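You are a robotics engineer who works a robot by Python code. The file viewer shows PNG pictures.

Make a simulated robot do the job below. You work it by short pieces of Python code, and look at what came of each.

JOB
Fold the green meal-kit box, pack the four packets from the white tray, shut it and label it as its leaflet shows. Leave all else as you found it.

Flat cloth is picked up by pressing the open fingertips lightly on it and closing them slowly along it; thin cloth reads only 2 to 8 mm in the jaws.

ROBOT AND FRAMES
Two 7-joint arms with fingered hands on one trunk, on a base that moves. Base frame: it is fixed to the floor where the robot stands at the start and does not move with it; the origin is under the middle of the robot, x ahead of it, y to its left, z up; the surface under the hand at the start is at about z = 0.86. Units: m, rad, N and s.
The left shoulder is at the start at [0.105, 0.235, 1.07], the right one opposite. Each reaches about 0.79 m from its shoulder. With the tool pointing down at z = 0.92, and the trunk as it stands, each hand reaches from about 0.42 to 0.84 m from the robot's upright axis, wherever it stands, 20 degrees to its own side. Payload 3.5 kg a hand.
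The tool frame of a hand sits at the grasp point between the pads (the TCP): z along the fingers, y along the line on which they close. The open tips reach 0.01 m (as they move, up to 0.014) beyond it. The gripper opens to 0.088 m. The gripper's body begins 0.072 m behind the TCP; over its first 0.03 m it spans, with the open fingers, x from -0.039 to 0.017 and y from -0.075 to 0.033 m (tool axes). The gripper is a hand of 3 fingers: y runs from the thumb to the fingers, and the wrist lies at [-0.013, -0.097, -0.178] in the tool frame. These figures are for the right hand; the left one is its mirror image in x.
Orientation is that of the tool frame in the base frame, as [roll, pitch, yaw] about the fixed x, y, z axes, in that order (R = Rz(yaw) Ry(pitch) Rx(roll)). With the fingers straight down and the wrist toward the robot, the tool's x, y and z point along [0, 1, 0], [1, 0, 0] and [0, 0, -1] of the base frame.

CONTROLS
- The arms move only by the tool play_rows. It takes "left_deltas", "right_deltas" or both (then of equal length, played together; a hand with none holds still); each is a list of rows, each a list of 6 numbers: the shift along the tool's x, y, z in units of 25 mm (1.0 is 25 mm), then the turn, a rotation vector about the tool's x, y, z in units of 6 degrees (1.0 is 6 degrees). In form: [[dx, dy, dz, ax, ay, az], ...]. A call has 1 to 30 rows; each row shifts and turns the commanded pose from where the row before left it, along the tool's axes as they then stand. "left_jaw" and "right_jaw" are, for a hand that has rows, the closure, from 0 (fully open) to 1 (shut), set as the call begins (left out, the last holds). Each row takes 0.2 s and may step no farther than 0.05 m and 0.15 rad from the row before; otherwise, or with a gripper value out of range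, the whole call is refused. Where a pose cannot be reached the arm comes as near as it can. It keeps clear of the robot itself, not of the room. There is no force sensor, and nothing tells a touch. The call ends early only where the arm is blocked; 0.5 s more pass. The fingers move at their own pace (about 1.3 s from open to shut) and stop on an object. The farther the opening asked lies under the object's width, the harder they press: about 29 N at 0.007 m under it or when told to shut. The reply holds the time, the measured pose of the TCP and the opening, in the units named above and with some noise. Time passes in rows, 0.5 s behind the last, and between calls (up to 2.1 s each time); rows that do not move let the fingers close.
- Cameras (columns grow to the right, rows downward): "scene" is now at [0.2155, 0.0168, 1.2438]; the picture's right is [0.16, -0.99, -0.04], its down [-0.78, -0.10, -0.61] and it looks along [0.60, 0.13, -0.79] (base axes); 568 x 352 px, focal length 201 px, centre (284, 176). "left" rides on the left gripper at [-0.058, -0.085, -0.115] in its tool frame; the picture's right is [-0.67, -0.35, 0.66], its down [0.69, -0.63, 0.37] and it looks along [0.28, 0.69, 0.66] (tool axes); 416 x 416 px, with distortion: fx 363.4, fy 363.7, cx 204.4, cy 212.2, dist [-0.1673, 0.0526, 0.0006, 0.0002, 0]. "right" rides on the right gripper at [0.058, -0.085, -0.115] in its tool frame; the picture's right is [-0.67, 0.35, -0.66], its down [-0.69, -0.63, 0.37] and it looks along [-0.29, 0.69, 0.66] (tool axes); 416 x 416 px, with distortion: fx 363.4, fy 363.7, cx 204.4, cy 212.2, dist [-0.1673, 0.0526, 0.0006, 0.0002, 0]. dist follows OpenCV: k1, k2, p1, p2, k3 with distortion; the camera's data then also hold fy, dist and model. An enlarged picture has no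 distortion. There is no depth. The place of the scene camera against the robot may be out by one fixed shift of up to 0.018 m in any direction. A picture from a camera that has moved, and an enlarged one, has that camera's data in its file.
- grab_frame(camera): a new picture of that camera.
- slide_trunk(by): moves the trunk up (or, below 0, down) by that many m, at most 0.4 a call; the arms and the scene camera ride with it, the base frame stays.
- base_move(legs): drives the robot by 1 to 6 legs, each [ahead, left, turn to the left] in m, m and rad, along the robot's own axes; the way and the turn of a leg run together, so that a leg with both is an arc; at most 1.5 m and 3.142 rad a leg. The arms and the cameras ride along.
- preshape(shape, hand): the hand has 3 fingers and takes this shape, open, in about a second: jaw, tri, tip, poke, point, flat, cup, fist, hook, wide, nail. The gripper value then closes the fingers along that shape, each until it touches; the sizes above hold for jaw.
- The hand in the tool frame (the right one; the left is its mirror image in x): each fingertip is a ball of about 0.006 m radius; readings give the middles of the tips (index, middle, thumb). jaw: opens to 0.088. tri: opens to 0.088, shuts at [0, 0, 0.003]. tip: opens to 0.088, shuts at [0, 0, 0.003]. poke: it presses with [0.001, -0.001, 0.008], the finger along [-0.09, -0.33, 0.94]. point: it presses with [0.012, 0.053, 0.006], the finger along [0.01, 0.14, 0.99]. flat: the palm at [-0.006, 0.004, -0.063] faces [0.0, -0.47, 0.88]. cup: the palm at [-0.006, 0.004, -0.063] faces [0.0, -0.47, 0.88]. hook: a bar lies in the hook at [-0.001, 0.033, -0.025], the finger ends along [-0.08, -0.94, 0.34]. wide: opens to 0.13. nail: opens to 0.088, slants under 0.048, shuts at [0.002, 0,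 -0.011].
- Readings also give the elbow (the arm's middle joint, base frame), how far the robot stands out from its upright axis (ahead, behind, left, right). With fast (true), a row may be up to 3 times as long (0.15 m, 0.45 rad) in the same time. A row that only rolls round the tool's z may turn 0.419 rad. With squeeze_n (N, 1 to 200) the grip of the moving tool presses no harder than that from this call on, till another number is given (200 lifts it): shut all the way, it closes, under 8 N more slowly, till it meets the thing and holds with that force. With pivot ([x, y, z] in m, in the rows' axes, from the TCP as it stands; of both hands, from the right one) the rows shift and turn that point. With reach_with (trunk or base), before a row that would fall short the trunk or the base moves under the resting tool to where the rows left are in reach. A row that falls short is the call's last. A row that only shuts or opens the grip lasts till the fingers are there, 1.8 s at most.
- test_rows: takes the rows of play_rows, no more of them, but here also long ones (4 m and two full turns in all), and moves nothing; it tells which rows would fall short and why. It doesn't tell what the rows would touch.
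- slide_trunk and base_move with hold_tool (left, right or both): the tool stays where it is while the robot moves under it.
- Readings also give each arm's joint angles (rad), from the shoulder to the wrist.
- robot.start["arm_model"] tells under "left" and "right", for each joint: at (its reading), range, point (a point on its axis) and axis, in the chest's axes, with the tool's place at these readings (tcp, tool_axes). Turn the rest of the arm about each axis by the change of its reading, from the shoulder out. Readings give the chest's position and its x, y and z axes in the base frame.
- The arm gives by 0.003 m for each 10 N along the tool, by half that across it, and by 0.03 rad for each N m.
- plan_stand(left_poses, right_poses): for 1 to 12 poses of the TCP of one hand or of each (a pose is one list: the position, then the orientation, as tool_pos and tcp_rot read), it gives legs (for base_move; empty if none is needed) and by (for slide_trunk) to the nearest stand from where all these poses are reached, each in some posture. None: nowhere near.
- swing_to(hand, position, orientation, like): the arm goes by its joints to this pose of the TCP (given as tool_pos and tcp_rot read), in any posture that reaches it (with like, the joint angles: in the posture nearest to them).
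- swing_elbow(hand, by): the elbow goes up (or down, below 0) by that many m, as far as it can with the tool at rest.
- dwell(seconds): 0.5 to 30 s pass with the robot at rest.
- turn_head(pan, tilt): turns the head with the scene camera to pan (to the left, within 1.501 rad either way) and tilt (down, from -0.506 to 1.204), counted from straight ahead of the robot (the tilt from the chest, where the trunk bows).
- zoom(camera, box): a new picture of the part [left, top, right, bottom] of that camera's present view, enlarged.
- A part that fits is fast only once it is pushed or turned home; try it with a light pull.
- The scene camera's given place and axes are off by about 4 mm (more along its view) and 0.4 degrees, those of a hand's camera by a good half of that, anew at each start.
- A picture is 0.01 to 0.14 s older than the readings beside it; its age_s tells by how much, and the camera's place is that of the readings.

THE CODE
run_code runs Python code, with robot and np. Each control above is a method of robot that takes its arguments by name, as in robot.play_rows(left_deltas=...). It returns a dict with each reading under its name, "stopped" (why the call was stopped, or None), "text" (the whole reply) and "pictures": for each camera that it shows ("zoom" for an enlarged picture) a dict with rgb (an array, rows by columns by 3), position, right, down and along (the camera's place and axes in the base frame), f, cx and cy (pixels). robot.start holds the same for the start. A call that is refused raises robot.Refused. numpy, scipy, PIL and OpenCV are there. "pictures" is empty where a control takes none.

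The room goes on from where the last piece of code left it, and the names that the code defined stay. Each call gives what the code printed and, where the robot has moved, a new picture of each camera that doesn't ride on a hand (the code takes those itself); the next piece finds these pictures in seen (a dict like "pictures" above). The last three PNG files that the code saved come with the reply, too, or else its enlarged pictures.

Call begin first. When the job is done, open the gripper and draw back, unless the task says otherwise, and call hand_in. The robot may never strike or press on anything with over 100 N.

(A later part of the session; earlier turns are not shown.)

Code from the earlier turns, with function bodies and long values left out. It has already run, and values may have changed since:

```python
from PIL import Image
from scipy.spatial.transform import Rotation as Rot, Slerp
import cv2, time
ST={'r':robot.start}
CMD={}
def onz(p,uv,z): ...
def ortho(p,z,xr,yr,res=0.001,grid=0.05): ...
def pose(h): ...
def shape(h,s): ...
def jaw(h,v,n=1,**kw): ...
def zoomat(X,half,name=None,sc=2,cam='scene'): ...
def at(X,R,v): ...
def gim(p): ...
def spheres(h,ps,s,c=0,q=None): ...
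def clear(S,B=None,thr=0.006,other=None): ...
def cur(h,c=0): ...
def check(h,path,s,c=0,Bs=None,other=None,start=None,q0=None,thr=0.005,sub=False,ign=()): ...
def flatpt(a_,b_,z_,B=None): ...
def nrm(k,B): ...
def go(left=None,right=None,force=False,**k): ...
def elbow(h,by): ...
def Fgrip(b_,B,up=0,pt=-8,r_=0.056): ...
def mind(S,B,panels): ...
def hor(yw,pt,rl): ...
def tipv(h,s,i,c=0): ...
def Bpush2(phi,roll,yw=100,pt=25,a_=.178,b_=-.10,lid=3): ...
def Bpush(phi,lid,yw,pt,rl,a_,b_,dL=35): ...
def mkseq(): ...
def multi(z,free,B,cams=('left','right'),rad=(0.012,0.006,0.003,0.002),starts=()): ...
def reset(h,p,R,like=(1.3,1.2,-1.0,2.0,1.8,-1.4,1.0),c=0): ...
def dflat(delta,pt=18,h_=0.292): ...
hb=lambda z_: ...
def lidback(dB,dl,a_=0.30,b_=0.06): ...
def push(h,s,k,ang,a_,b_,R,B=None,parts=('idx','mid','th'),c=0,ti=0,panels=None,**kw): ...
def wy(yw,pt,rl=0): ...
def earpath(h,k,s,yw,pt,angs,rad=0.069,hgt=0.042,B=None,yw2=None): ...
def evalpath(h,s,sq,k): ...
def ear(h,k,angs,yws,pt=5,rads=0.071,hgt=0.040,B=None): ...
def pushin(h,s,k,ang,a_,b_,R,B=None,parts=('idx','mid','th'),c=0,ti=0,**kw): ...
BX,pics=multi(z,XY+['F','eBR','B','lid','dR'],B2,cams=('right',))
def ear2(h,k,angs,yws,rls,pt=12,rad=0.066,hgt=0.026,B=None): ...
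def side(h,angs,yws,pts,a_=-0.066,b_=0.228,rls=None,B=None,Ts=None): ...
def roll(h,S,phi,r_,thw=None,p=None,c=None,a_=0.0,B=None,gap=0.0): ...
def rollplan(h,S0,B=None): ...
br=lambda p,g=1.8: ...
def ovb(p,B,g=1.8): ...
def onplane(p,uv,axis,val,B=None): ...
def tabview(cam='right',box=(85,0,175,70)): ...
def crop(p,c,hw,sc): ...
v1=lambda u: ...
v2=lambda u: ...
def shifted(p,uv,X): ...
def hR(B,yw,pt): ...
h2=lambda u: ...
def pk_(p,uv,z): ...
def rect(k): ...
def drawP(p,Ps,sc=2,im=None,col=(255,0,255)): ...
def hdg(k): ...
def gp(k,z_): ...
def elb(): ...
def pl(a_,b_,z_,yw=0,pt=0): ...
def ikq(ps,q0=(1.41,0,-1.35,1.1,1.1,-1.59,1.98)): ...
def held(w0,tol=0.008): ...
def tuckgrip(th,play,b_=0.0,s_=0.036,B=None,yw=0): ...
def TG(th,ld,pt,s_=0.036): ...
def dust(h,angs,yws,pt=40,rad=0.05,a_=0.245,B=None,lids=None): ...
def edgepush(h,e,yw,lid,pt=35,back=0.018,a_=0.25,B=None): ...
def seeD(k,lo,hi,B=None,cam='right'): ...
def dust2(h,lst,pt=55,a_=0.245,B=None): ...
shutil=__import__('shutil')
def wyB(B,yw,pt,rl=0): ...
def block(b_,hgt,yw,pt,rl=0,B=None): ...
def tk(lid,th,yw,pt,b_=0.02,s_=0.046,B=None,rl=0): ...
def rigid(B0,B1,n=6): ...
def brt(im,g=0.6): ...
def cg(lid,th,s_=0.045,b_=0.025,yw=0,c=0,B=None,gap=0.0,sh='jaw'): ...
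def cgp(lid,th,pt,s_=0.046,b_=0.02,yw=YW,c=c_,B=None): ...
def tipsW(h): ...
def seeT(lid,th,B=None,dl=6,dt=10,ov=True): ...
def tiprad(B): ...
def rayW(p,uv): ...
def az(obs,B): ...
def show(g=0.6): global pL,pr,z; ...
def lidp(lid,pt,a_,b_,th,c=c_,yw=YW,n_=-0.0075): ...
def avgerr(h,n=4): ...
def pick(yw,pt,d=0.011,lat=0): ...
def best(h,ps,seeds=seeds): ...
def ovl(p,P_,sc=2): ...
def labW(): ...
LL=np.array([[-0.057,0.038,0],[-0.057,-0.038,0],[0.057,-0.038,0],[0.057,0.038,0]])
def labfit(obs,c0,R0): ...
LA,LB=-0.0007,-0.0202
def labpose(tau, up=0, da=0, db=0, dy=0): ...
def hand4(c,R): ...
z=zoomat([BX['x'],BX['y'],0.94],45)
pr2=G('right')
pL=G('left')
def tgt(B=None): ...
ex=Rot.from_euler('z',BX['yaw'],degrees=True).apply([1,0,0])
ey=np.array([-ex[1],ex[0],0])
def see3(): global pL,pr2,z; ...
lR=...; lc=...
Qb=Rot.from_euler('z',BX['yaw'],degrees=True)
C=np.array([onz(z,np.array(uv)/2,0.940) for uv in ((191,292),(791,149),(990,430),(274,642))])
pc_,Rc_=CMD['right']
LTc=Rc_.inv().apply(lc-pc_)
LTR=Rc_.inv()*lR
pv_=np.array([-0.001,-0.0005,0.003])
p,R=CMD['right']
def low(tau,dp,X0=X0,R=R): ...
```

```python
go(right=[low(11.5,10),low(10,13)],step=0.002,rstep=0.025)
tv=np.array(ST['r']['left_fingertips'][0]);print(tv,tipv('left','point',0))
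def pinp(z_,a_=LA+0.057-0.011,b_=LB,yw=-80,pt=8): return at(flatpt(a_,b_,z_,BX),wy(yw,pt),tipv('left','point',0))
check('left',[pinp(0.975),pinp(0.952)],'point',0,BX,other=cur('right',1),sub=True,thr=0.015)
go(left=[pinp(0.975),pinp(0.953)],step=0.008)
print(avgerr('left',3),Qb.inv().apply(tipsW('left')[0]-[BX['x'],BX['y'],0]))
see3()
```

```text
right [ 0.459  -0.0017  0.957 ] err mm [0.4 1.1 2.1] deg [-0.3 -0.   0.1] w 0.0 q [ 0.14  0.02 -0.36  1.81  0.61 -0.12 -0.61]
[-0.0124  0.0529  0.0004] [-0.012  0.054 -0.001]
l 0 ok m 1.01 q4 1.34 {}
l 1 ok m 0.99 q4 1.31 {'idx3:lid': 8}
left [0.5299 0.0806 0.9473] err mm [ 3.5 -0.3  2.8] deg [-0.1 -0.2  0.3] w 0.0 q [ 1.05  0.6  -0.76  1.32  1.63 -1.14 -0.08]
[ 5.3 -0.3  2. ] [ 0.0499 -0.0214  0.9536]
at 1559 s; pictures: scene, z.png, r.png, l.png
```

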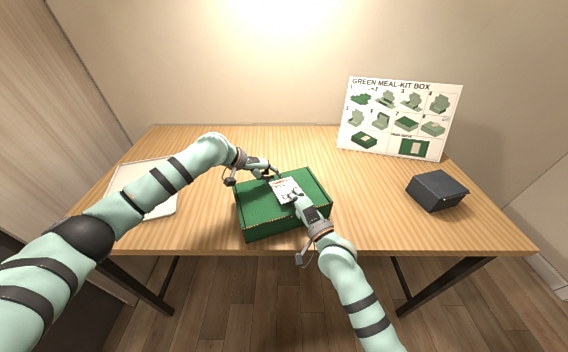

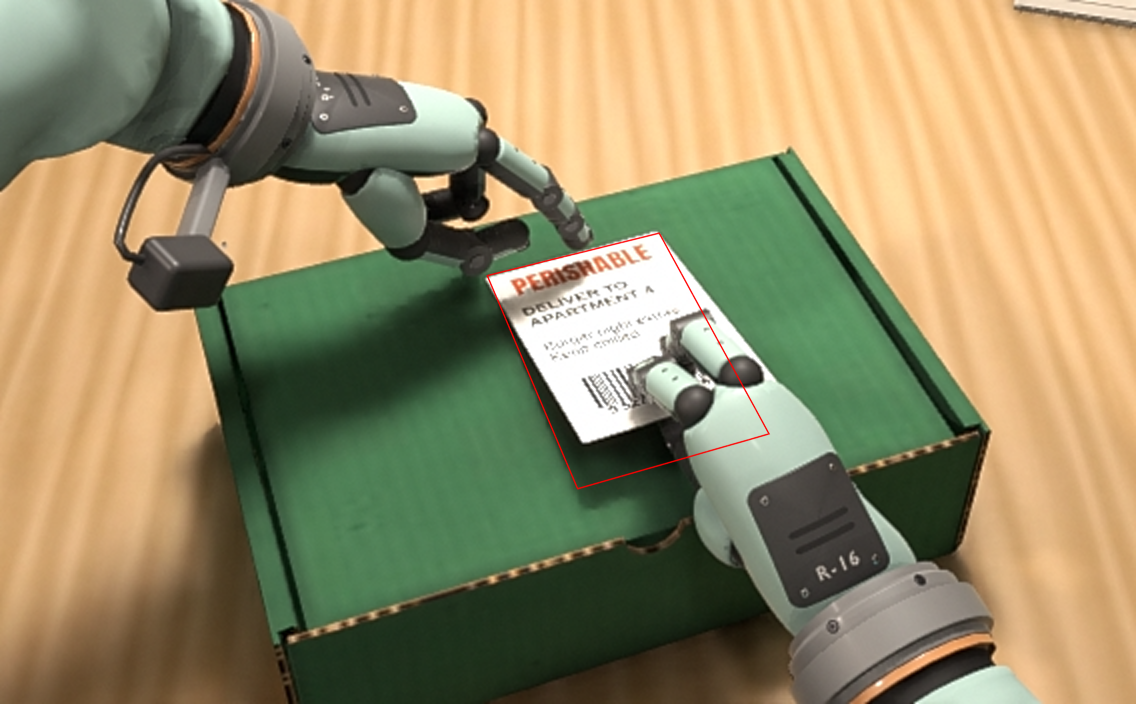

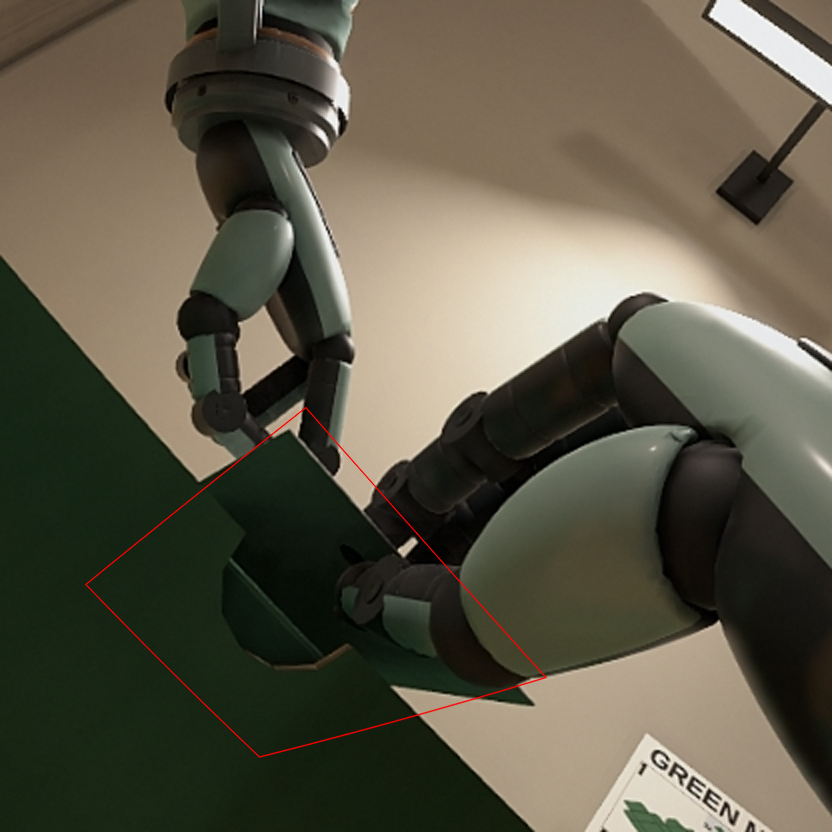

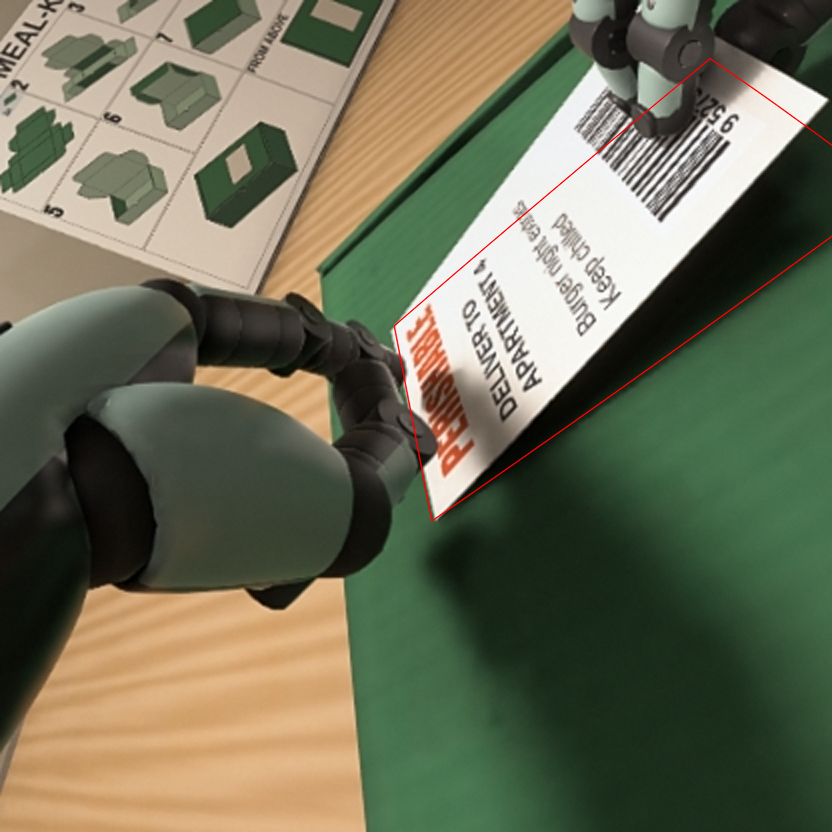

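```python
p,R=CMD['left'];p=p-ex*0.006
go(left=(p,R),step=0.003,quiet=True);e0=avgerr('left',4);print(e0,Qb.inv().apply(tipsW('left')[0]-[BX['x'],BX['y'],0]))
for d in (0.005,0.0075,0.009,0.0105):
    go(left=(p-[0,0,d],R),step=0.002,quiet=True);e=avgerr('left',4);print(d,e-e0,Qb.inv().apply(tipsW('left')[0]-[BX['x'],BX['y'],0]),ST['r']['left_fingertips'][0])
    if e[2]-e0[2]>1.0: break
see3()
```

```text
[ 4.6 -0.4  1.7] [ 0.0431 -0.0213  0.9533]
0.005 [-0.1 -0.5 -1.9] [ 0.0429 -0.0217  0.9464] [-0.0124, 0.0529, 0.0004]
0.0075 [-1.1 -1.4 -2. ] [ 0.0429 -0.0221  0.9441] [-0.0112, 0.053, 0.0002]
0.009 [-1.5 -0.6 -0.6] [ 0.0413 -0.0216  0.9445] [-0.0127, 0.0532, -0.0001]
0.0105 [ 0.2 -1.3 -0.2] [ 0.0447 -0.0219  0.9443] [-0.0104, 0.0528, -0.0006]
at 1573 s; pictures: scene, z.png, r.png, l.png
```

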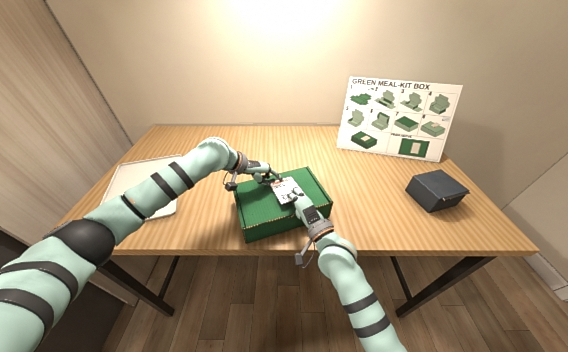

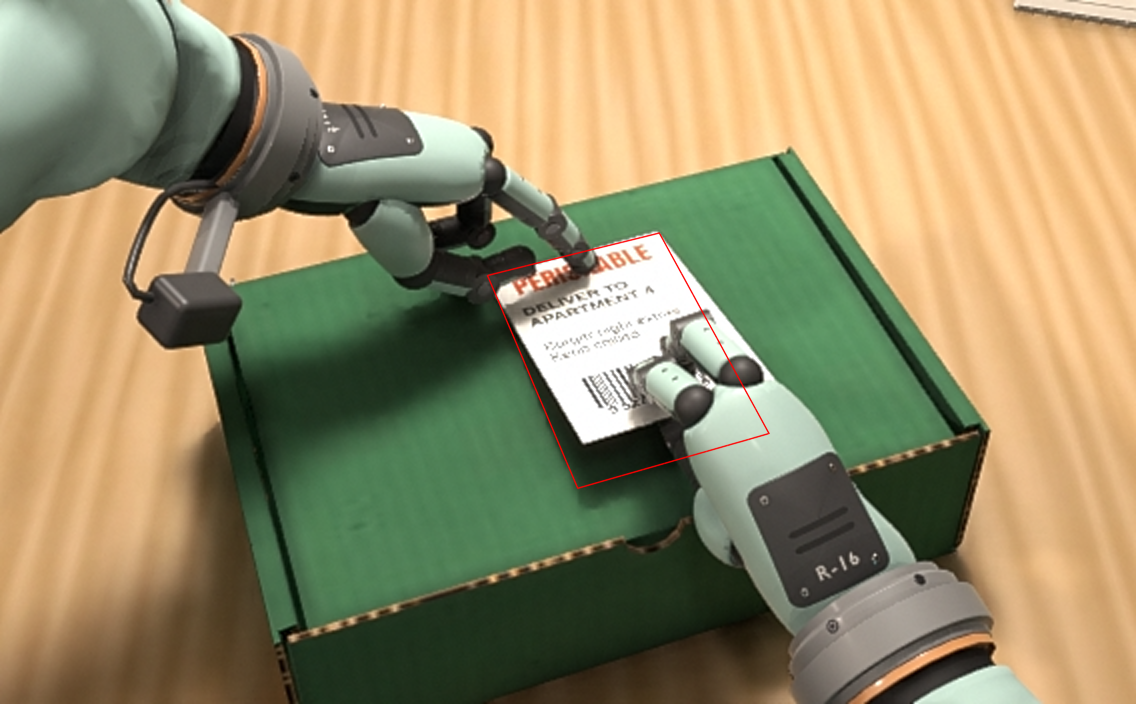

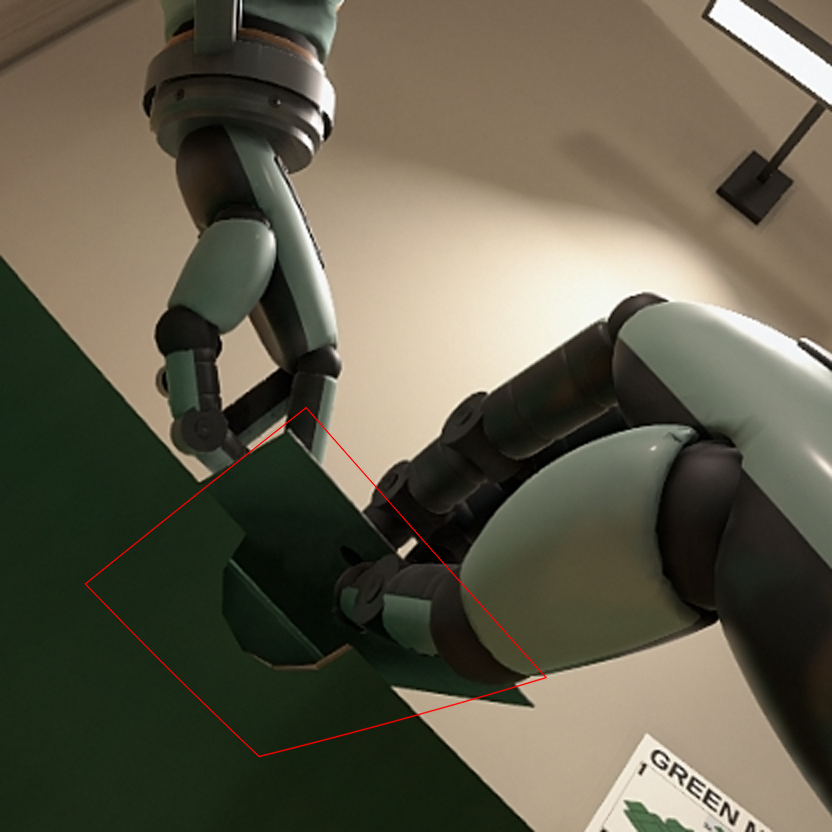

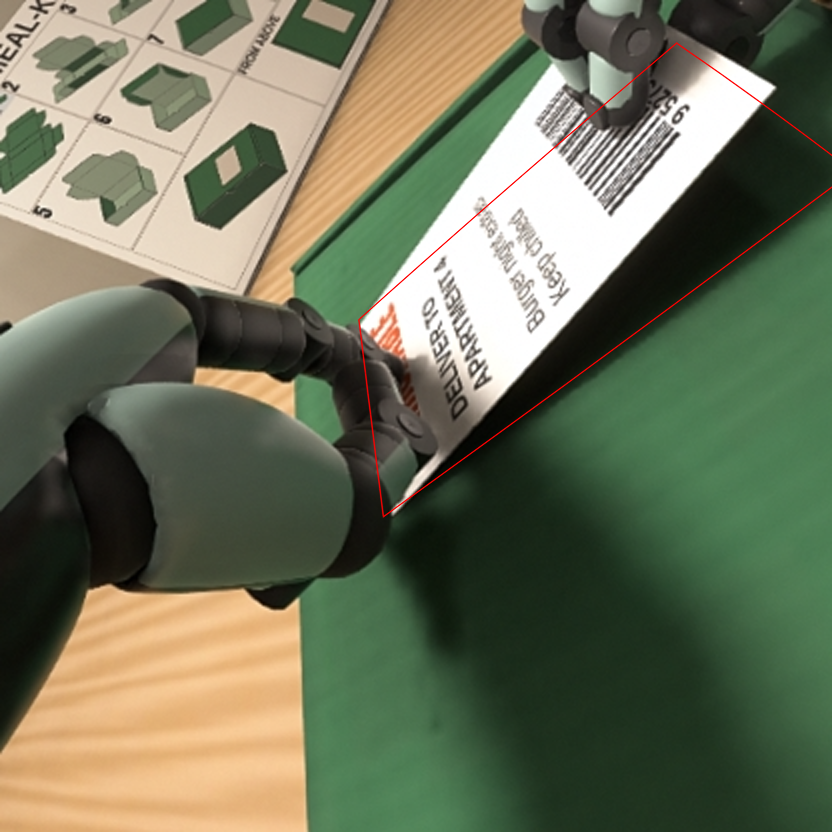

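```python
p,R=CMD['right']
P=[(p-ex*0.012,R),(p-ex*0.03+[0,0,0.002],R)]
for ps in P: print(clear(spheres('right',(ps[0]+[0,0,0.002],ps[1]),'jaw',0.9),BX,0.006))
jaw('right',0.9)
go(right=P[0],step=0.002)
see3();shutil.copy('l.png','l0.png')
go(right=P[1],step=0.002)
see3()
```

```text
{'th2:F': 3, 'th3:F': 5, 'th2:lid': 4, 'th3:lid': 4, 'th2:tuck': 6}
{'th2:F': 5, 'th3:F': 4}
right jaw 0.9 [[0.0051, 0.0088, 0.0029], [-0.0094, 0.0074, 0.0016], [0.0, -0.0119, 0.0026]] 0.0111
right [ 0.4481 -0.0057  0.9569] err mm [0.8 1.2 2. ] deg [-0.3 -0.   0.2] w 0.0079 q [ 0.11  0.02 -0.36  1.86  0.6  -0.13 -0.61]
right [ 0.4298 -0.012   0.9594] err mm [-0.6  0.9  2.5] deg [-0.2 -0.   0.2] w 0.0097 q [ 0.05  0.04 -0.37  1.92  0.6  -0.14 -0.6 ]
at 1578 s; pictures: scene, z.png, r.png, l.png
```

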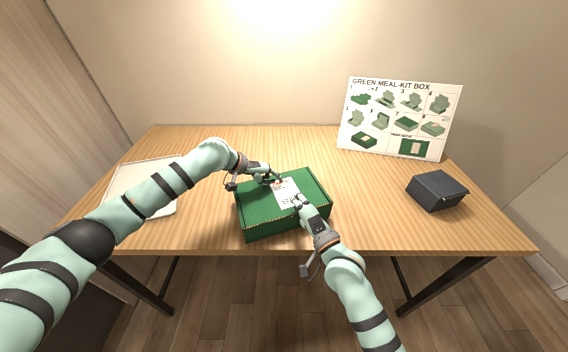

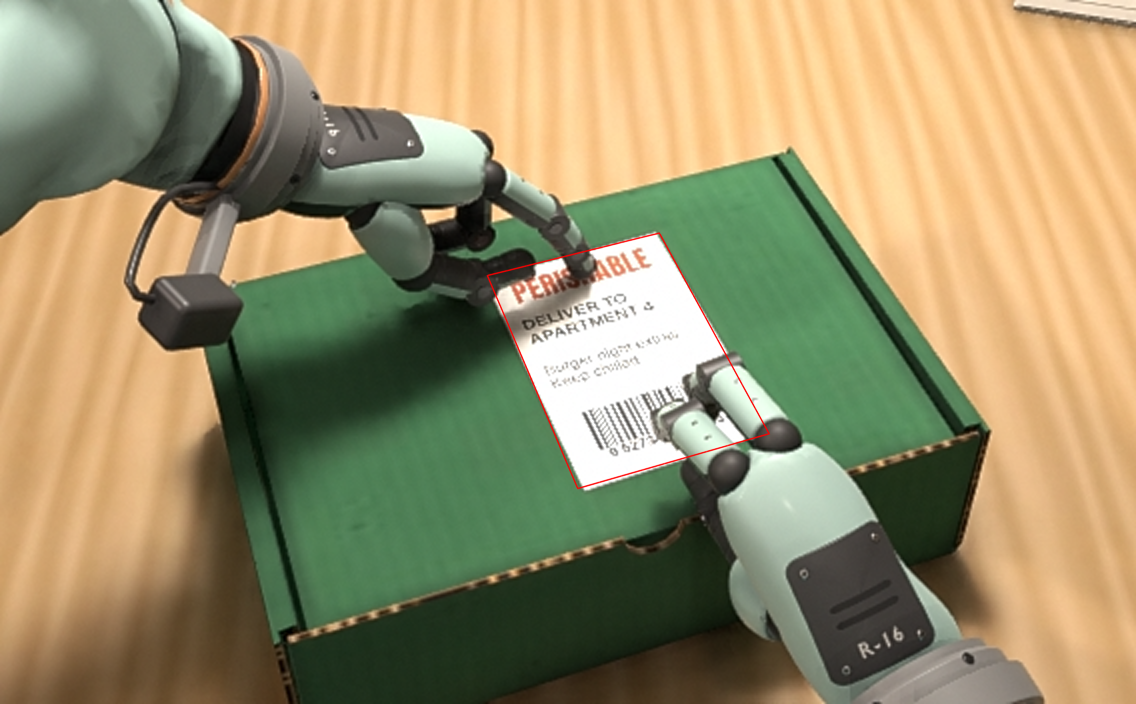

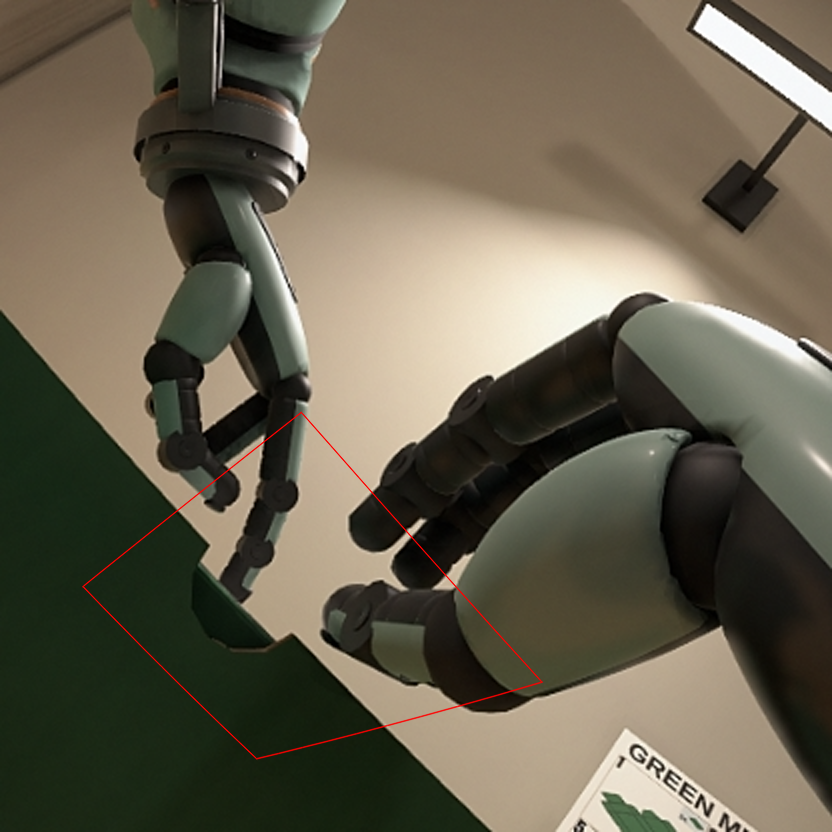

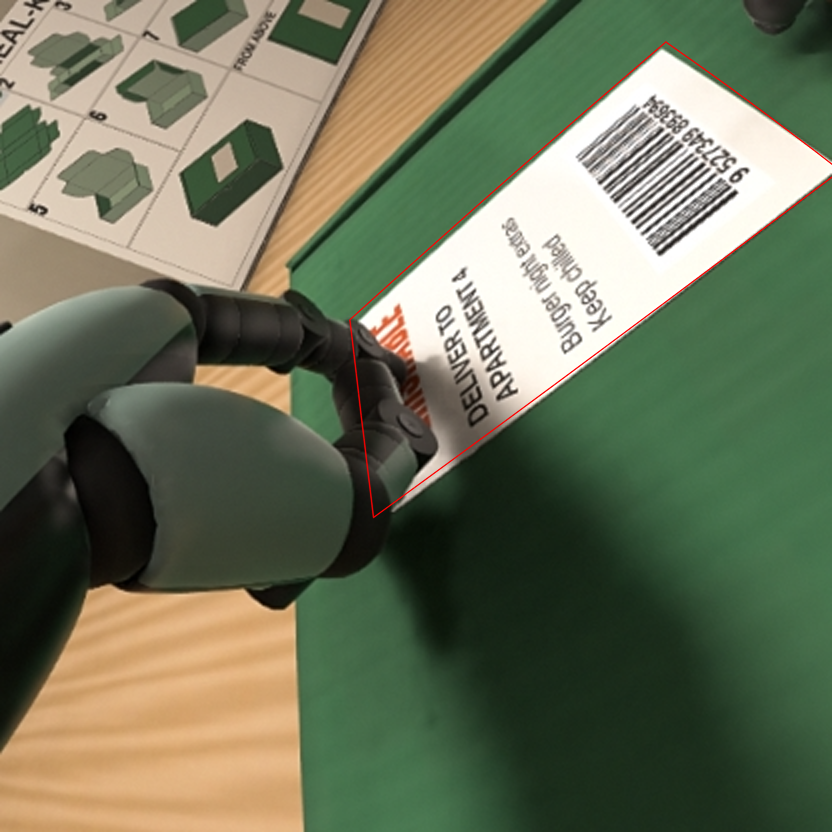

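```python
p,R=CMD['right']
go(right=[(p-ex*0.03+[0,0,0.03],R),(np.array([0.42,-0.20,1.03]),hor(20,60,0))],step=0.015)
pL0,RL0=CMD['left'];tL=pL0+RL0.apply(tipv('left','point',0));tl0=Qb.inv().apply(tL-[BX['x'],BX['y'],0]);print('cmd tip',tl0,avgerr('left',3),Qb.inv().apply(tipsW('left')[0]-[BX['x'],BX['y'],0]))
offa,offb=tl0[0]-0.0432,tl0[1]+0.0217
def lp(a_,b_,z_): return at(flatpt(a_+offa,b_+offb,z_,BX),RL0,tipv('left','point',0))
def zc(a_): return 0.9437+(a_-0.043)*0.024
def press(a_,b_,d=0.005,first=False):
    if not first:
        go(left=[lp(a_,b_,zc(a_)+0.008)],step=0.012,quiet=True);go(left=[lp(a_,b_,zc(a_)+0.001)],step=0.004,quiet=True)
    go(left=lp(a_,b_,zc(a_)-d),step=0.002,quiet=True);e=avgerr('left',2);t=Qb.inv().apply(tipsW('left')[0]-[BX['x'],BX['y'],0])
    go(left=lp(a_,b_,zc(a_)+0.008),step=0.004,quiet=True);print((round(a_,3),round(b_,3)),'err',e,'tip',t.round(4))
press(0.0432,-0.0217,first=True)
press(LA,LB)
see3()
```

```text
right [ 0.4184 -0.1996  1.0319] err mm [-1.6  0.4  1.9] deg [-0.3  0.1 -0.2] w 0.0097 q [-0.01  0.34  0.04  2.24  0.87 -0.51 -0.16]
cmd tip [ 0.0393 -0.0202  0.9425] [ 4.8 -0.2  1.2] [ 0.0449 -0.021   0.9433]
(0.043, -0.022) err [3.  0.4 2.4] tip [ 0.0434 -0.0199  0.9408]
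(-0.001, -0.02) err [ 4.  -0.4  1.7] tip [-0.0001 -0.0193  0.9395]
at 1592 s; pictures: scene, z.png, r.png, l.png
```

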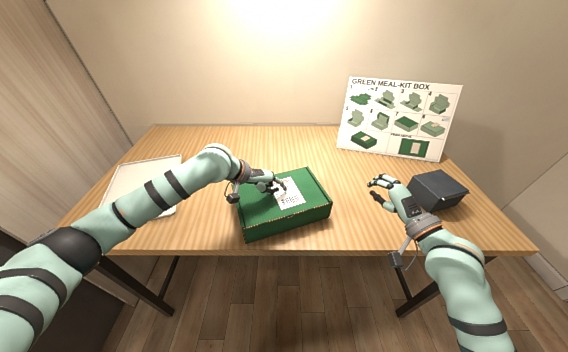

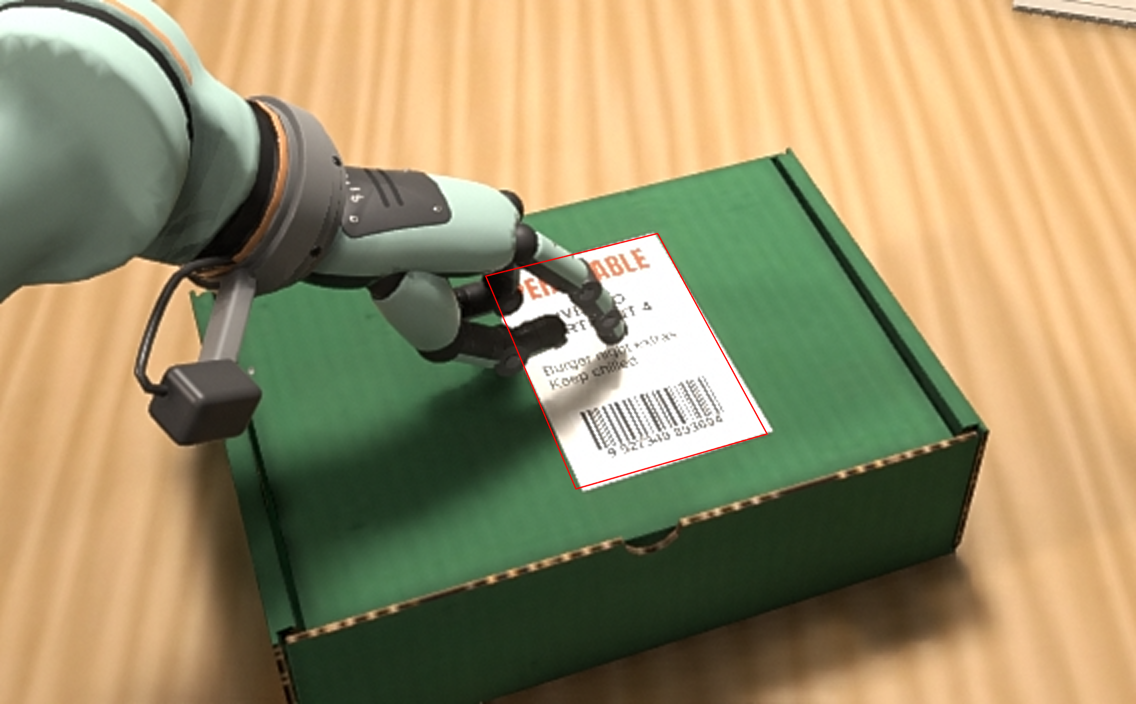

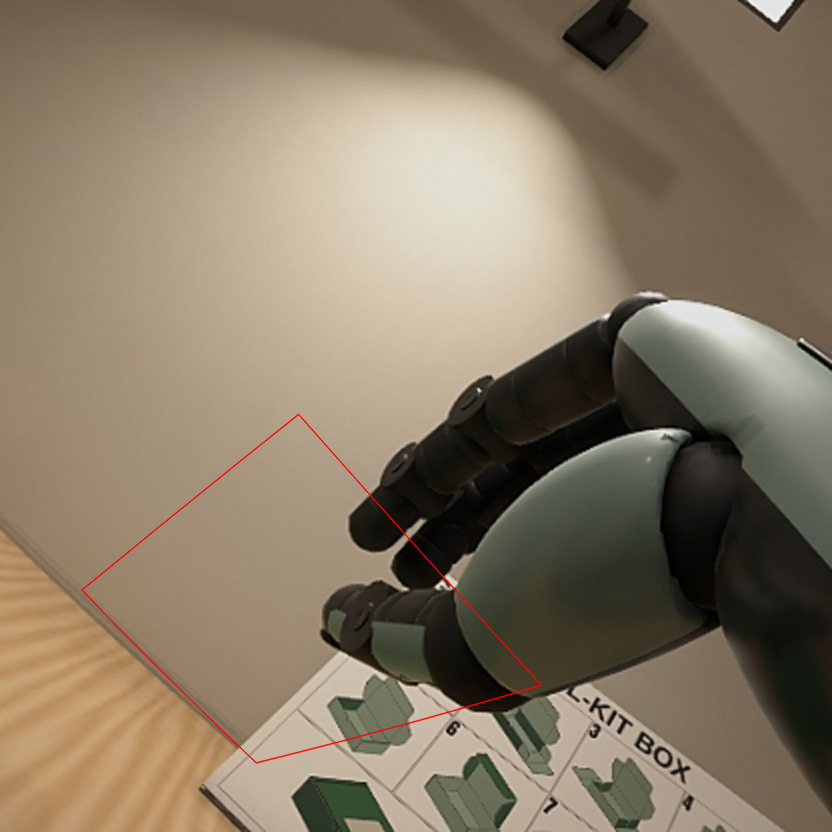

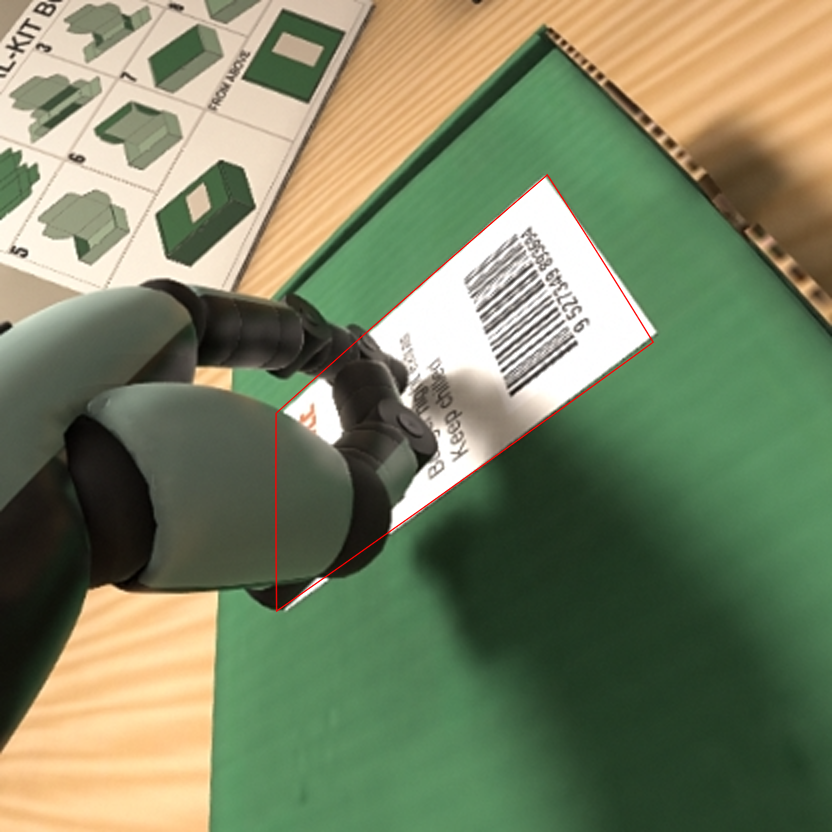

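```python
for a_,b_ in ((0,0),(-0.043,0),(-0.043,-0.026),(0,-0.026),(0.043,-0.026),(0.043,0),(0.043,0.026),(0,0.026),(-0.043,0.026),(-0.022,0),(0.022,0)):
    press(LA+a_,LB+b_,d=0.0075)
see3()
```

```text
(-0.001, -0.02) err [ 4.3 -1.   3. ] tip [-0.0003 -0.0213  0.9382]
(-0.044, -0.02) err [ 4.  -0.3  3.5] tip [-0.0416 -0.02    0.9395]
(-0.044, -0.046) err [3.6 0.  3.4] tip [-0.045  -0.0454  0.9374]
(-0.001, -0.046) err [ 3.2 -0.5  2.9] tip [-0.0015 -0.0467  0.938 ]
(0.042, -0.046) err [ 4.6 -0.9  3.8] tip [ 0.0437 -0.0475  0.9402]
(0.042, -0.02) err [ 4.5 -0.4  3.5] tip [ 0.0416 -0.0201  0.9398]
(0.042, 0.006) err [3.4 0.4 4.3] tip [0.0423 0.0072 0.9404]
(-0.001, 0.006) err [ 3.1 -1.5  2.6] tip [-0.0024  0.0048  0.9394]
(-0.044, 0.006) err [ 4.  -2.1  3.3] tip [-0.0434  0.0038  0.9381]
(-0.023, -0.02) err [ 2.8 -1.1  2.6] tip [-0.0241 -0.0216  0.9381]
(0.021, -0.02) err [ 3.2 -1.1  2.6] tip [ 0.0204 -0.021   0.9385]
at 1652 s; pictures: scene, z.png, r.png, l.png
```

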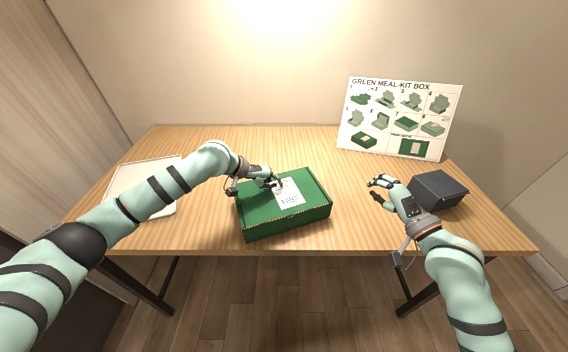

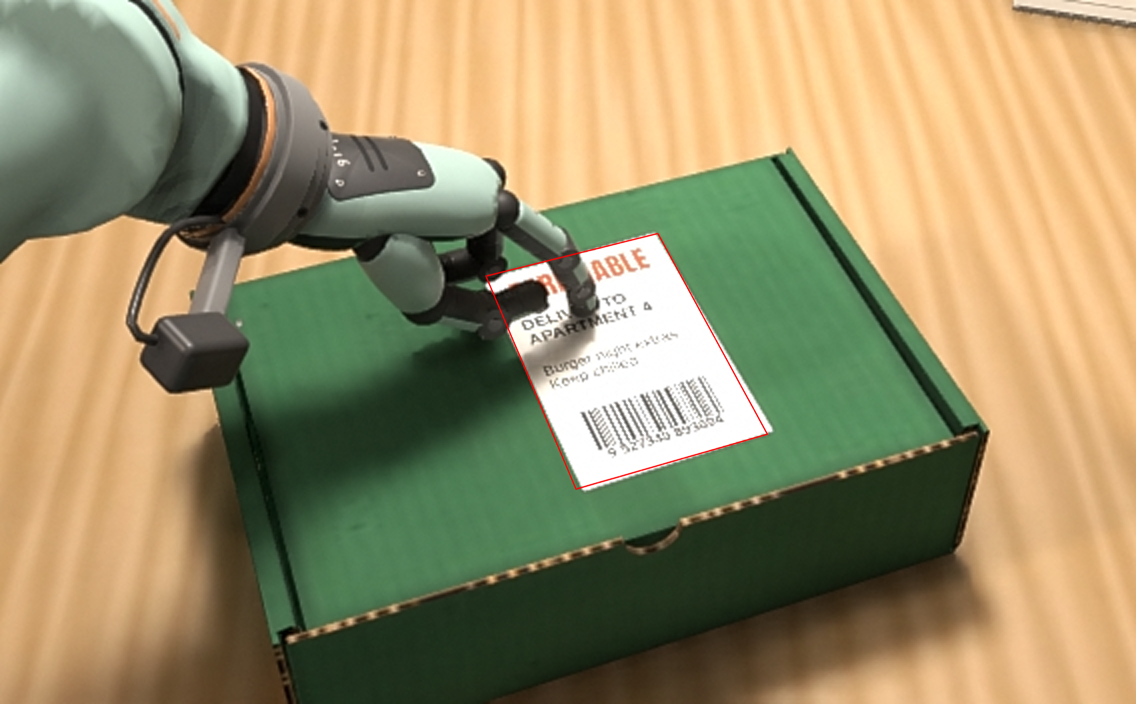

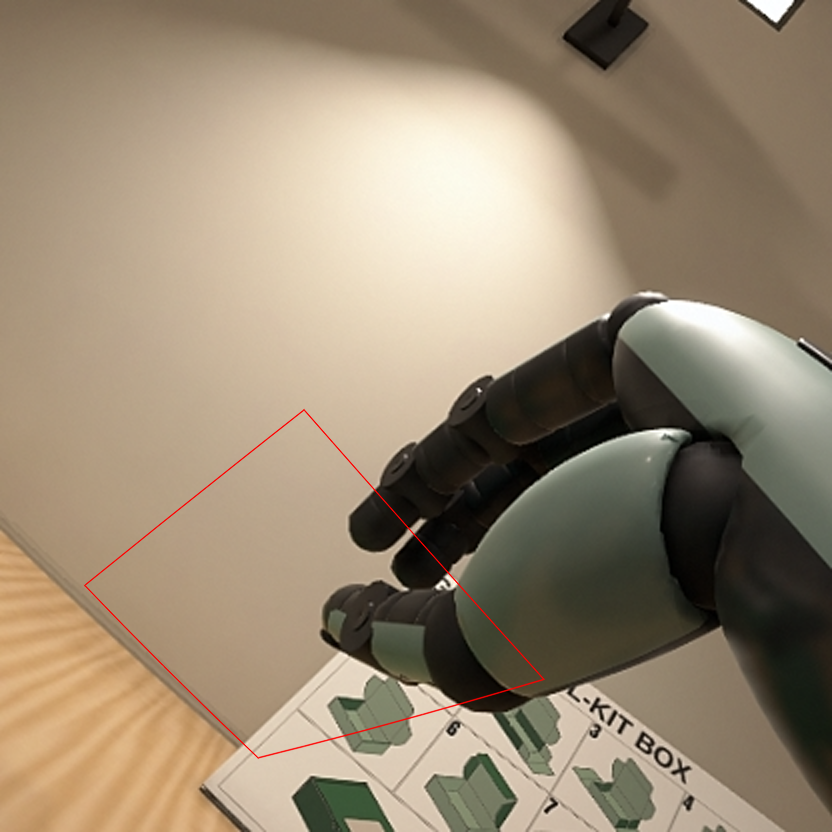

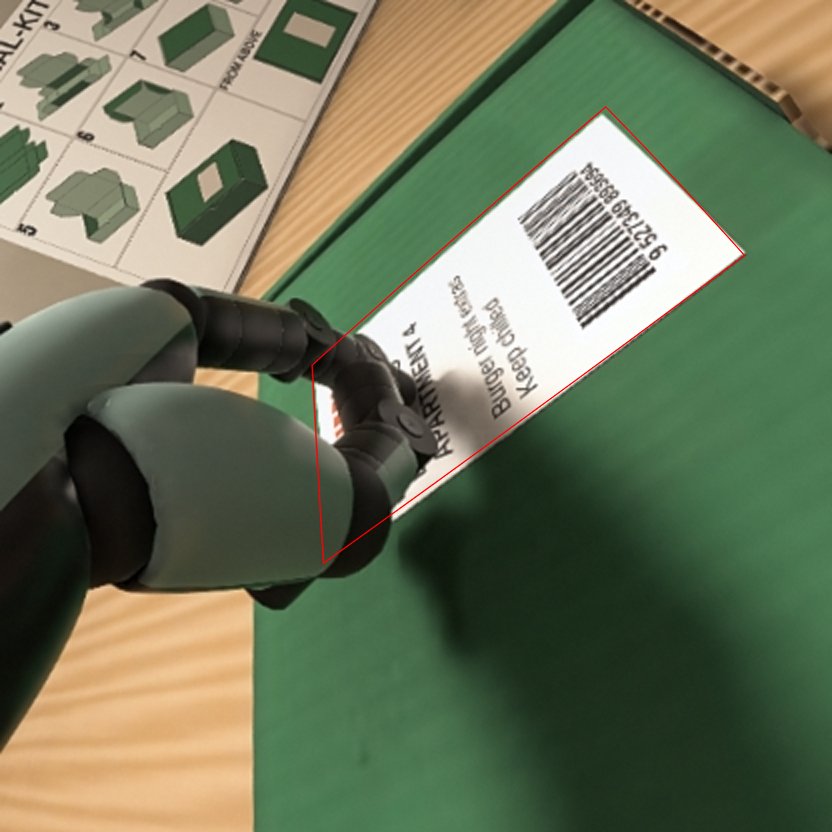

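```python
def labrel(name=None):
    p=zoomat([BX['x'],BX['y'],0.94],45)
    im=ortho(p,0.938,(BX['x']-0.14,BX['x']+0.14),(BX['y']-0.17,BX['y']+0.17),res=0.0005,grid=0)
    if name: Image.fromarray(im).save(name)
    return p,im
a_,b_=LA+0.02,LB-0.005
go(left=[lp(a_,b_,zc(a_)+0.008)],step=0.01,quiet=True)
pA,imA=labrel()
go(left=[lp(a_,b_,zc(a_)-0.003)],step=0.003,quiet=True)
go(left=[lp(a_,b_+0.007,zc(a_)-0.003)],step=0.0015,quiet=True);print(avgerr('left',2))
go(left=[lp(a_,b_+0.007,zc(a_)+0.008),lp(a_,b_,zc(a_)+0.008)],step=0.004,quiet=True)
pB,imB=labrel()
d=np.abs(pA['rgb'].astype(int)-pB['rgb'].astype(int)).max(2);Image.fromarray(cv2.resize(np.clip(d*3,0,255).astype(np.uint8),None,fx=2,fy=2)).save('d.png')
Image.fromarray(ovl(pB,[tgt()])).save('z.png')
```

```text
[ 3.4  0.  -0.7]
at 1658 s; pictures: scene, d.png, z.png
```

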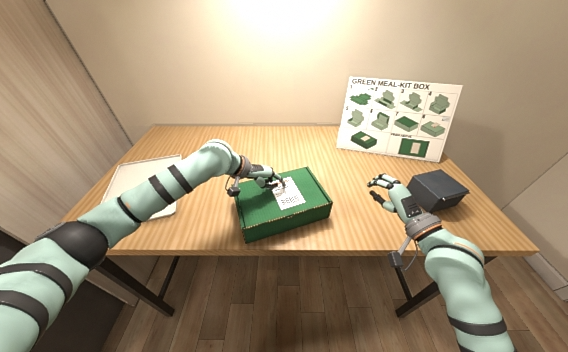

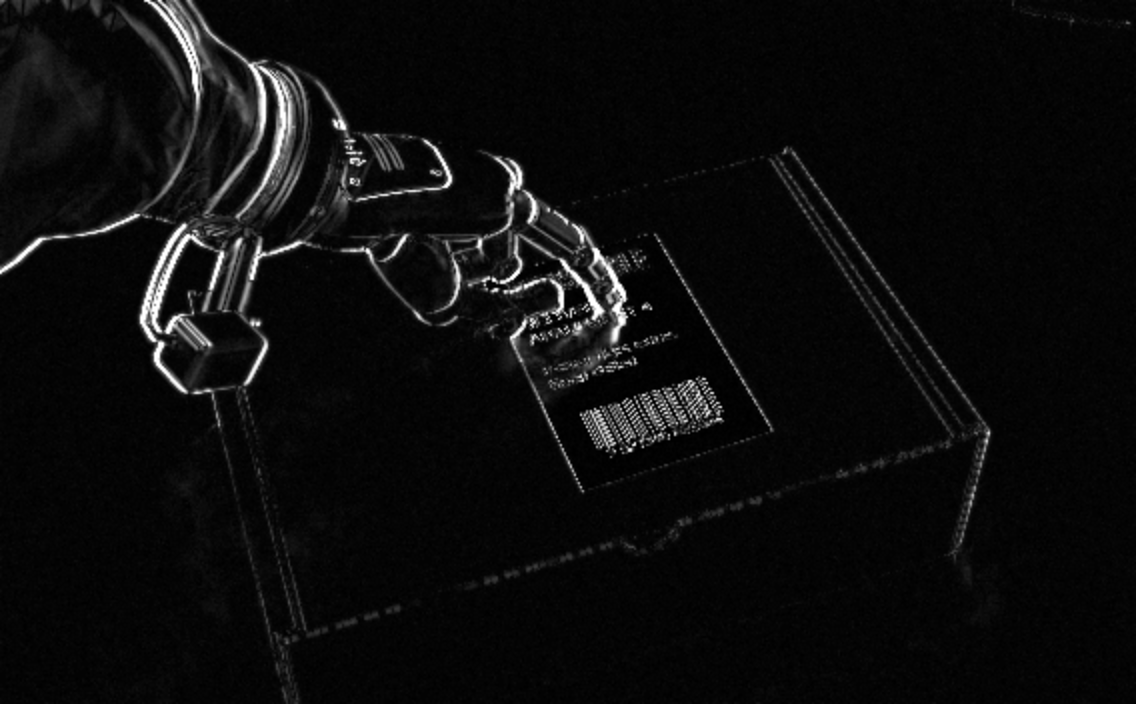

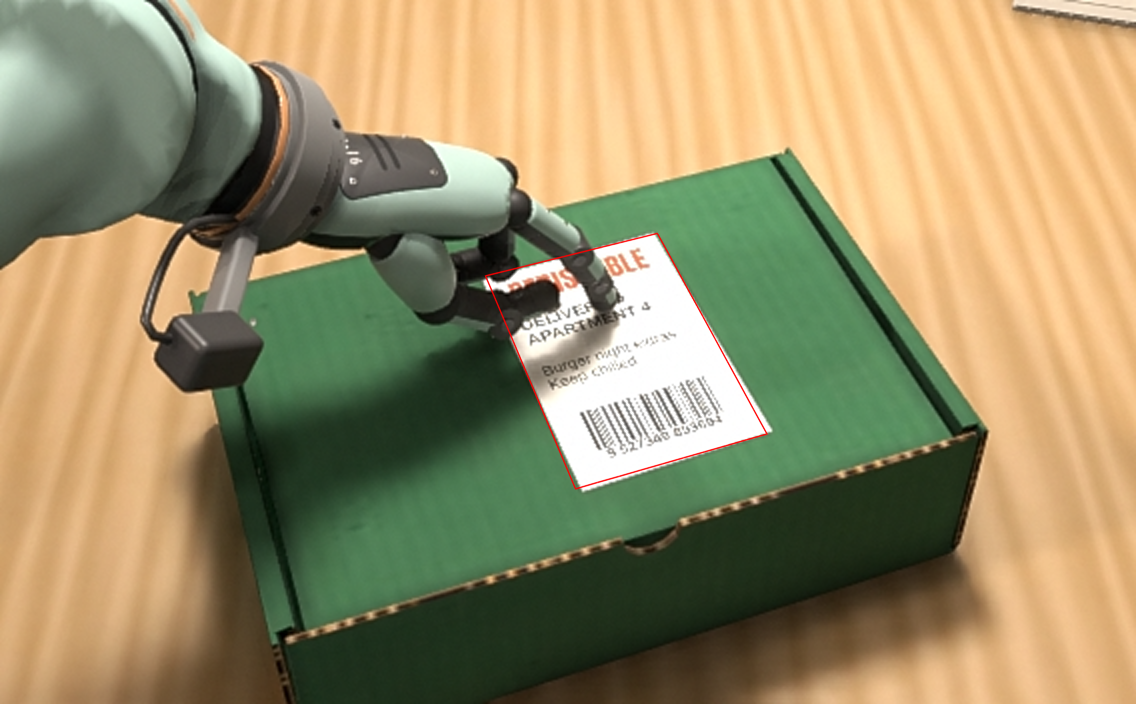

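```python
go(left=lp(LA+0.02,LB+0.03,0.99),step=0.015,quiet=True)
shape('left','poke');jaw('left',0)
Rp=wy(-80,18);pt_=np.array([-0.001,-0.001,0.008])
def pp(a_,b_,z_): return at(flatpt(a_+offa,b_+offb,z_,BX),Rp,pt_)
def zs(a_): return 0.9374+a_*0.024
print(clear(spheres('left',pp(LA,LB,zs(LA)),'poke',0),BX,0.012))
go(left=pp(LA,LB,zs(LA)+0.012),step=0.012,quiet=True);go(left=pp(LA,LB,zs(LA)+0.004),step=0.004,quiet=True);e0=avgerr('left',4);print('free',e0,ST['r']['left_fingertips'])
for d in (0.003,0.006,0.008):
    go(left=pp(LA,LB,zs(LA)-d),step=0.002,quiet=True);e=avgerr('left',3);print(d,e-e0,ST['r']['left_fingertips'][0])
    if e[2]-e0[2]>5: break
go(left=pp(LA,LB,zs(LA)+0.008),step=0.004,quiet=True)
see3()
```

```text
left poke [[-0.0014, 0.0033, 0.0039], [0.0083, -0.0038, -0.0354], [-0.0096, 0.0004, -0.0319]] 0.0004
left jaw 0 [[-0.0025, -0.0001, 0.0034], [0.008, -0.0031, -0.0396], [-0.0047, -0.0023, -0.0337]] 0.0004
{'idx2:lid': 12, 'idx3:lid': 0}
free [ 3.5 -0.8 -3.2] [[-0.0025, -0.0001, 0.0034], [0.008, -0.0031, -0.0396], [-0.0047, -0.0023, -0.0337]]
0.003 [0.  0.6 4.4] [-0.0018, 0.0005, 0.0018]
0.006 [-0.4 -0.6  7.1] [-0.0018, 0.0012, 0.0033]
at 1672 s; pictures: scene, z.png, r.png, l.png
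```

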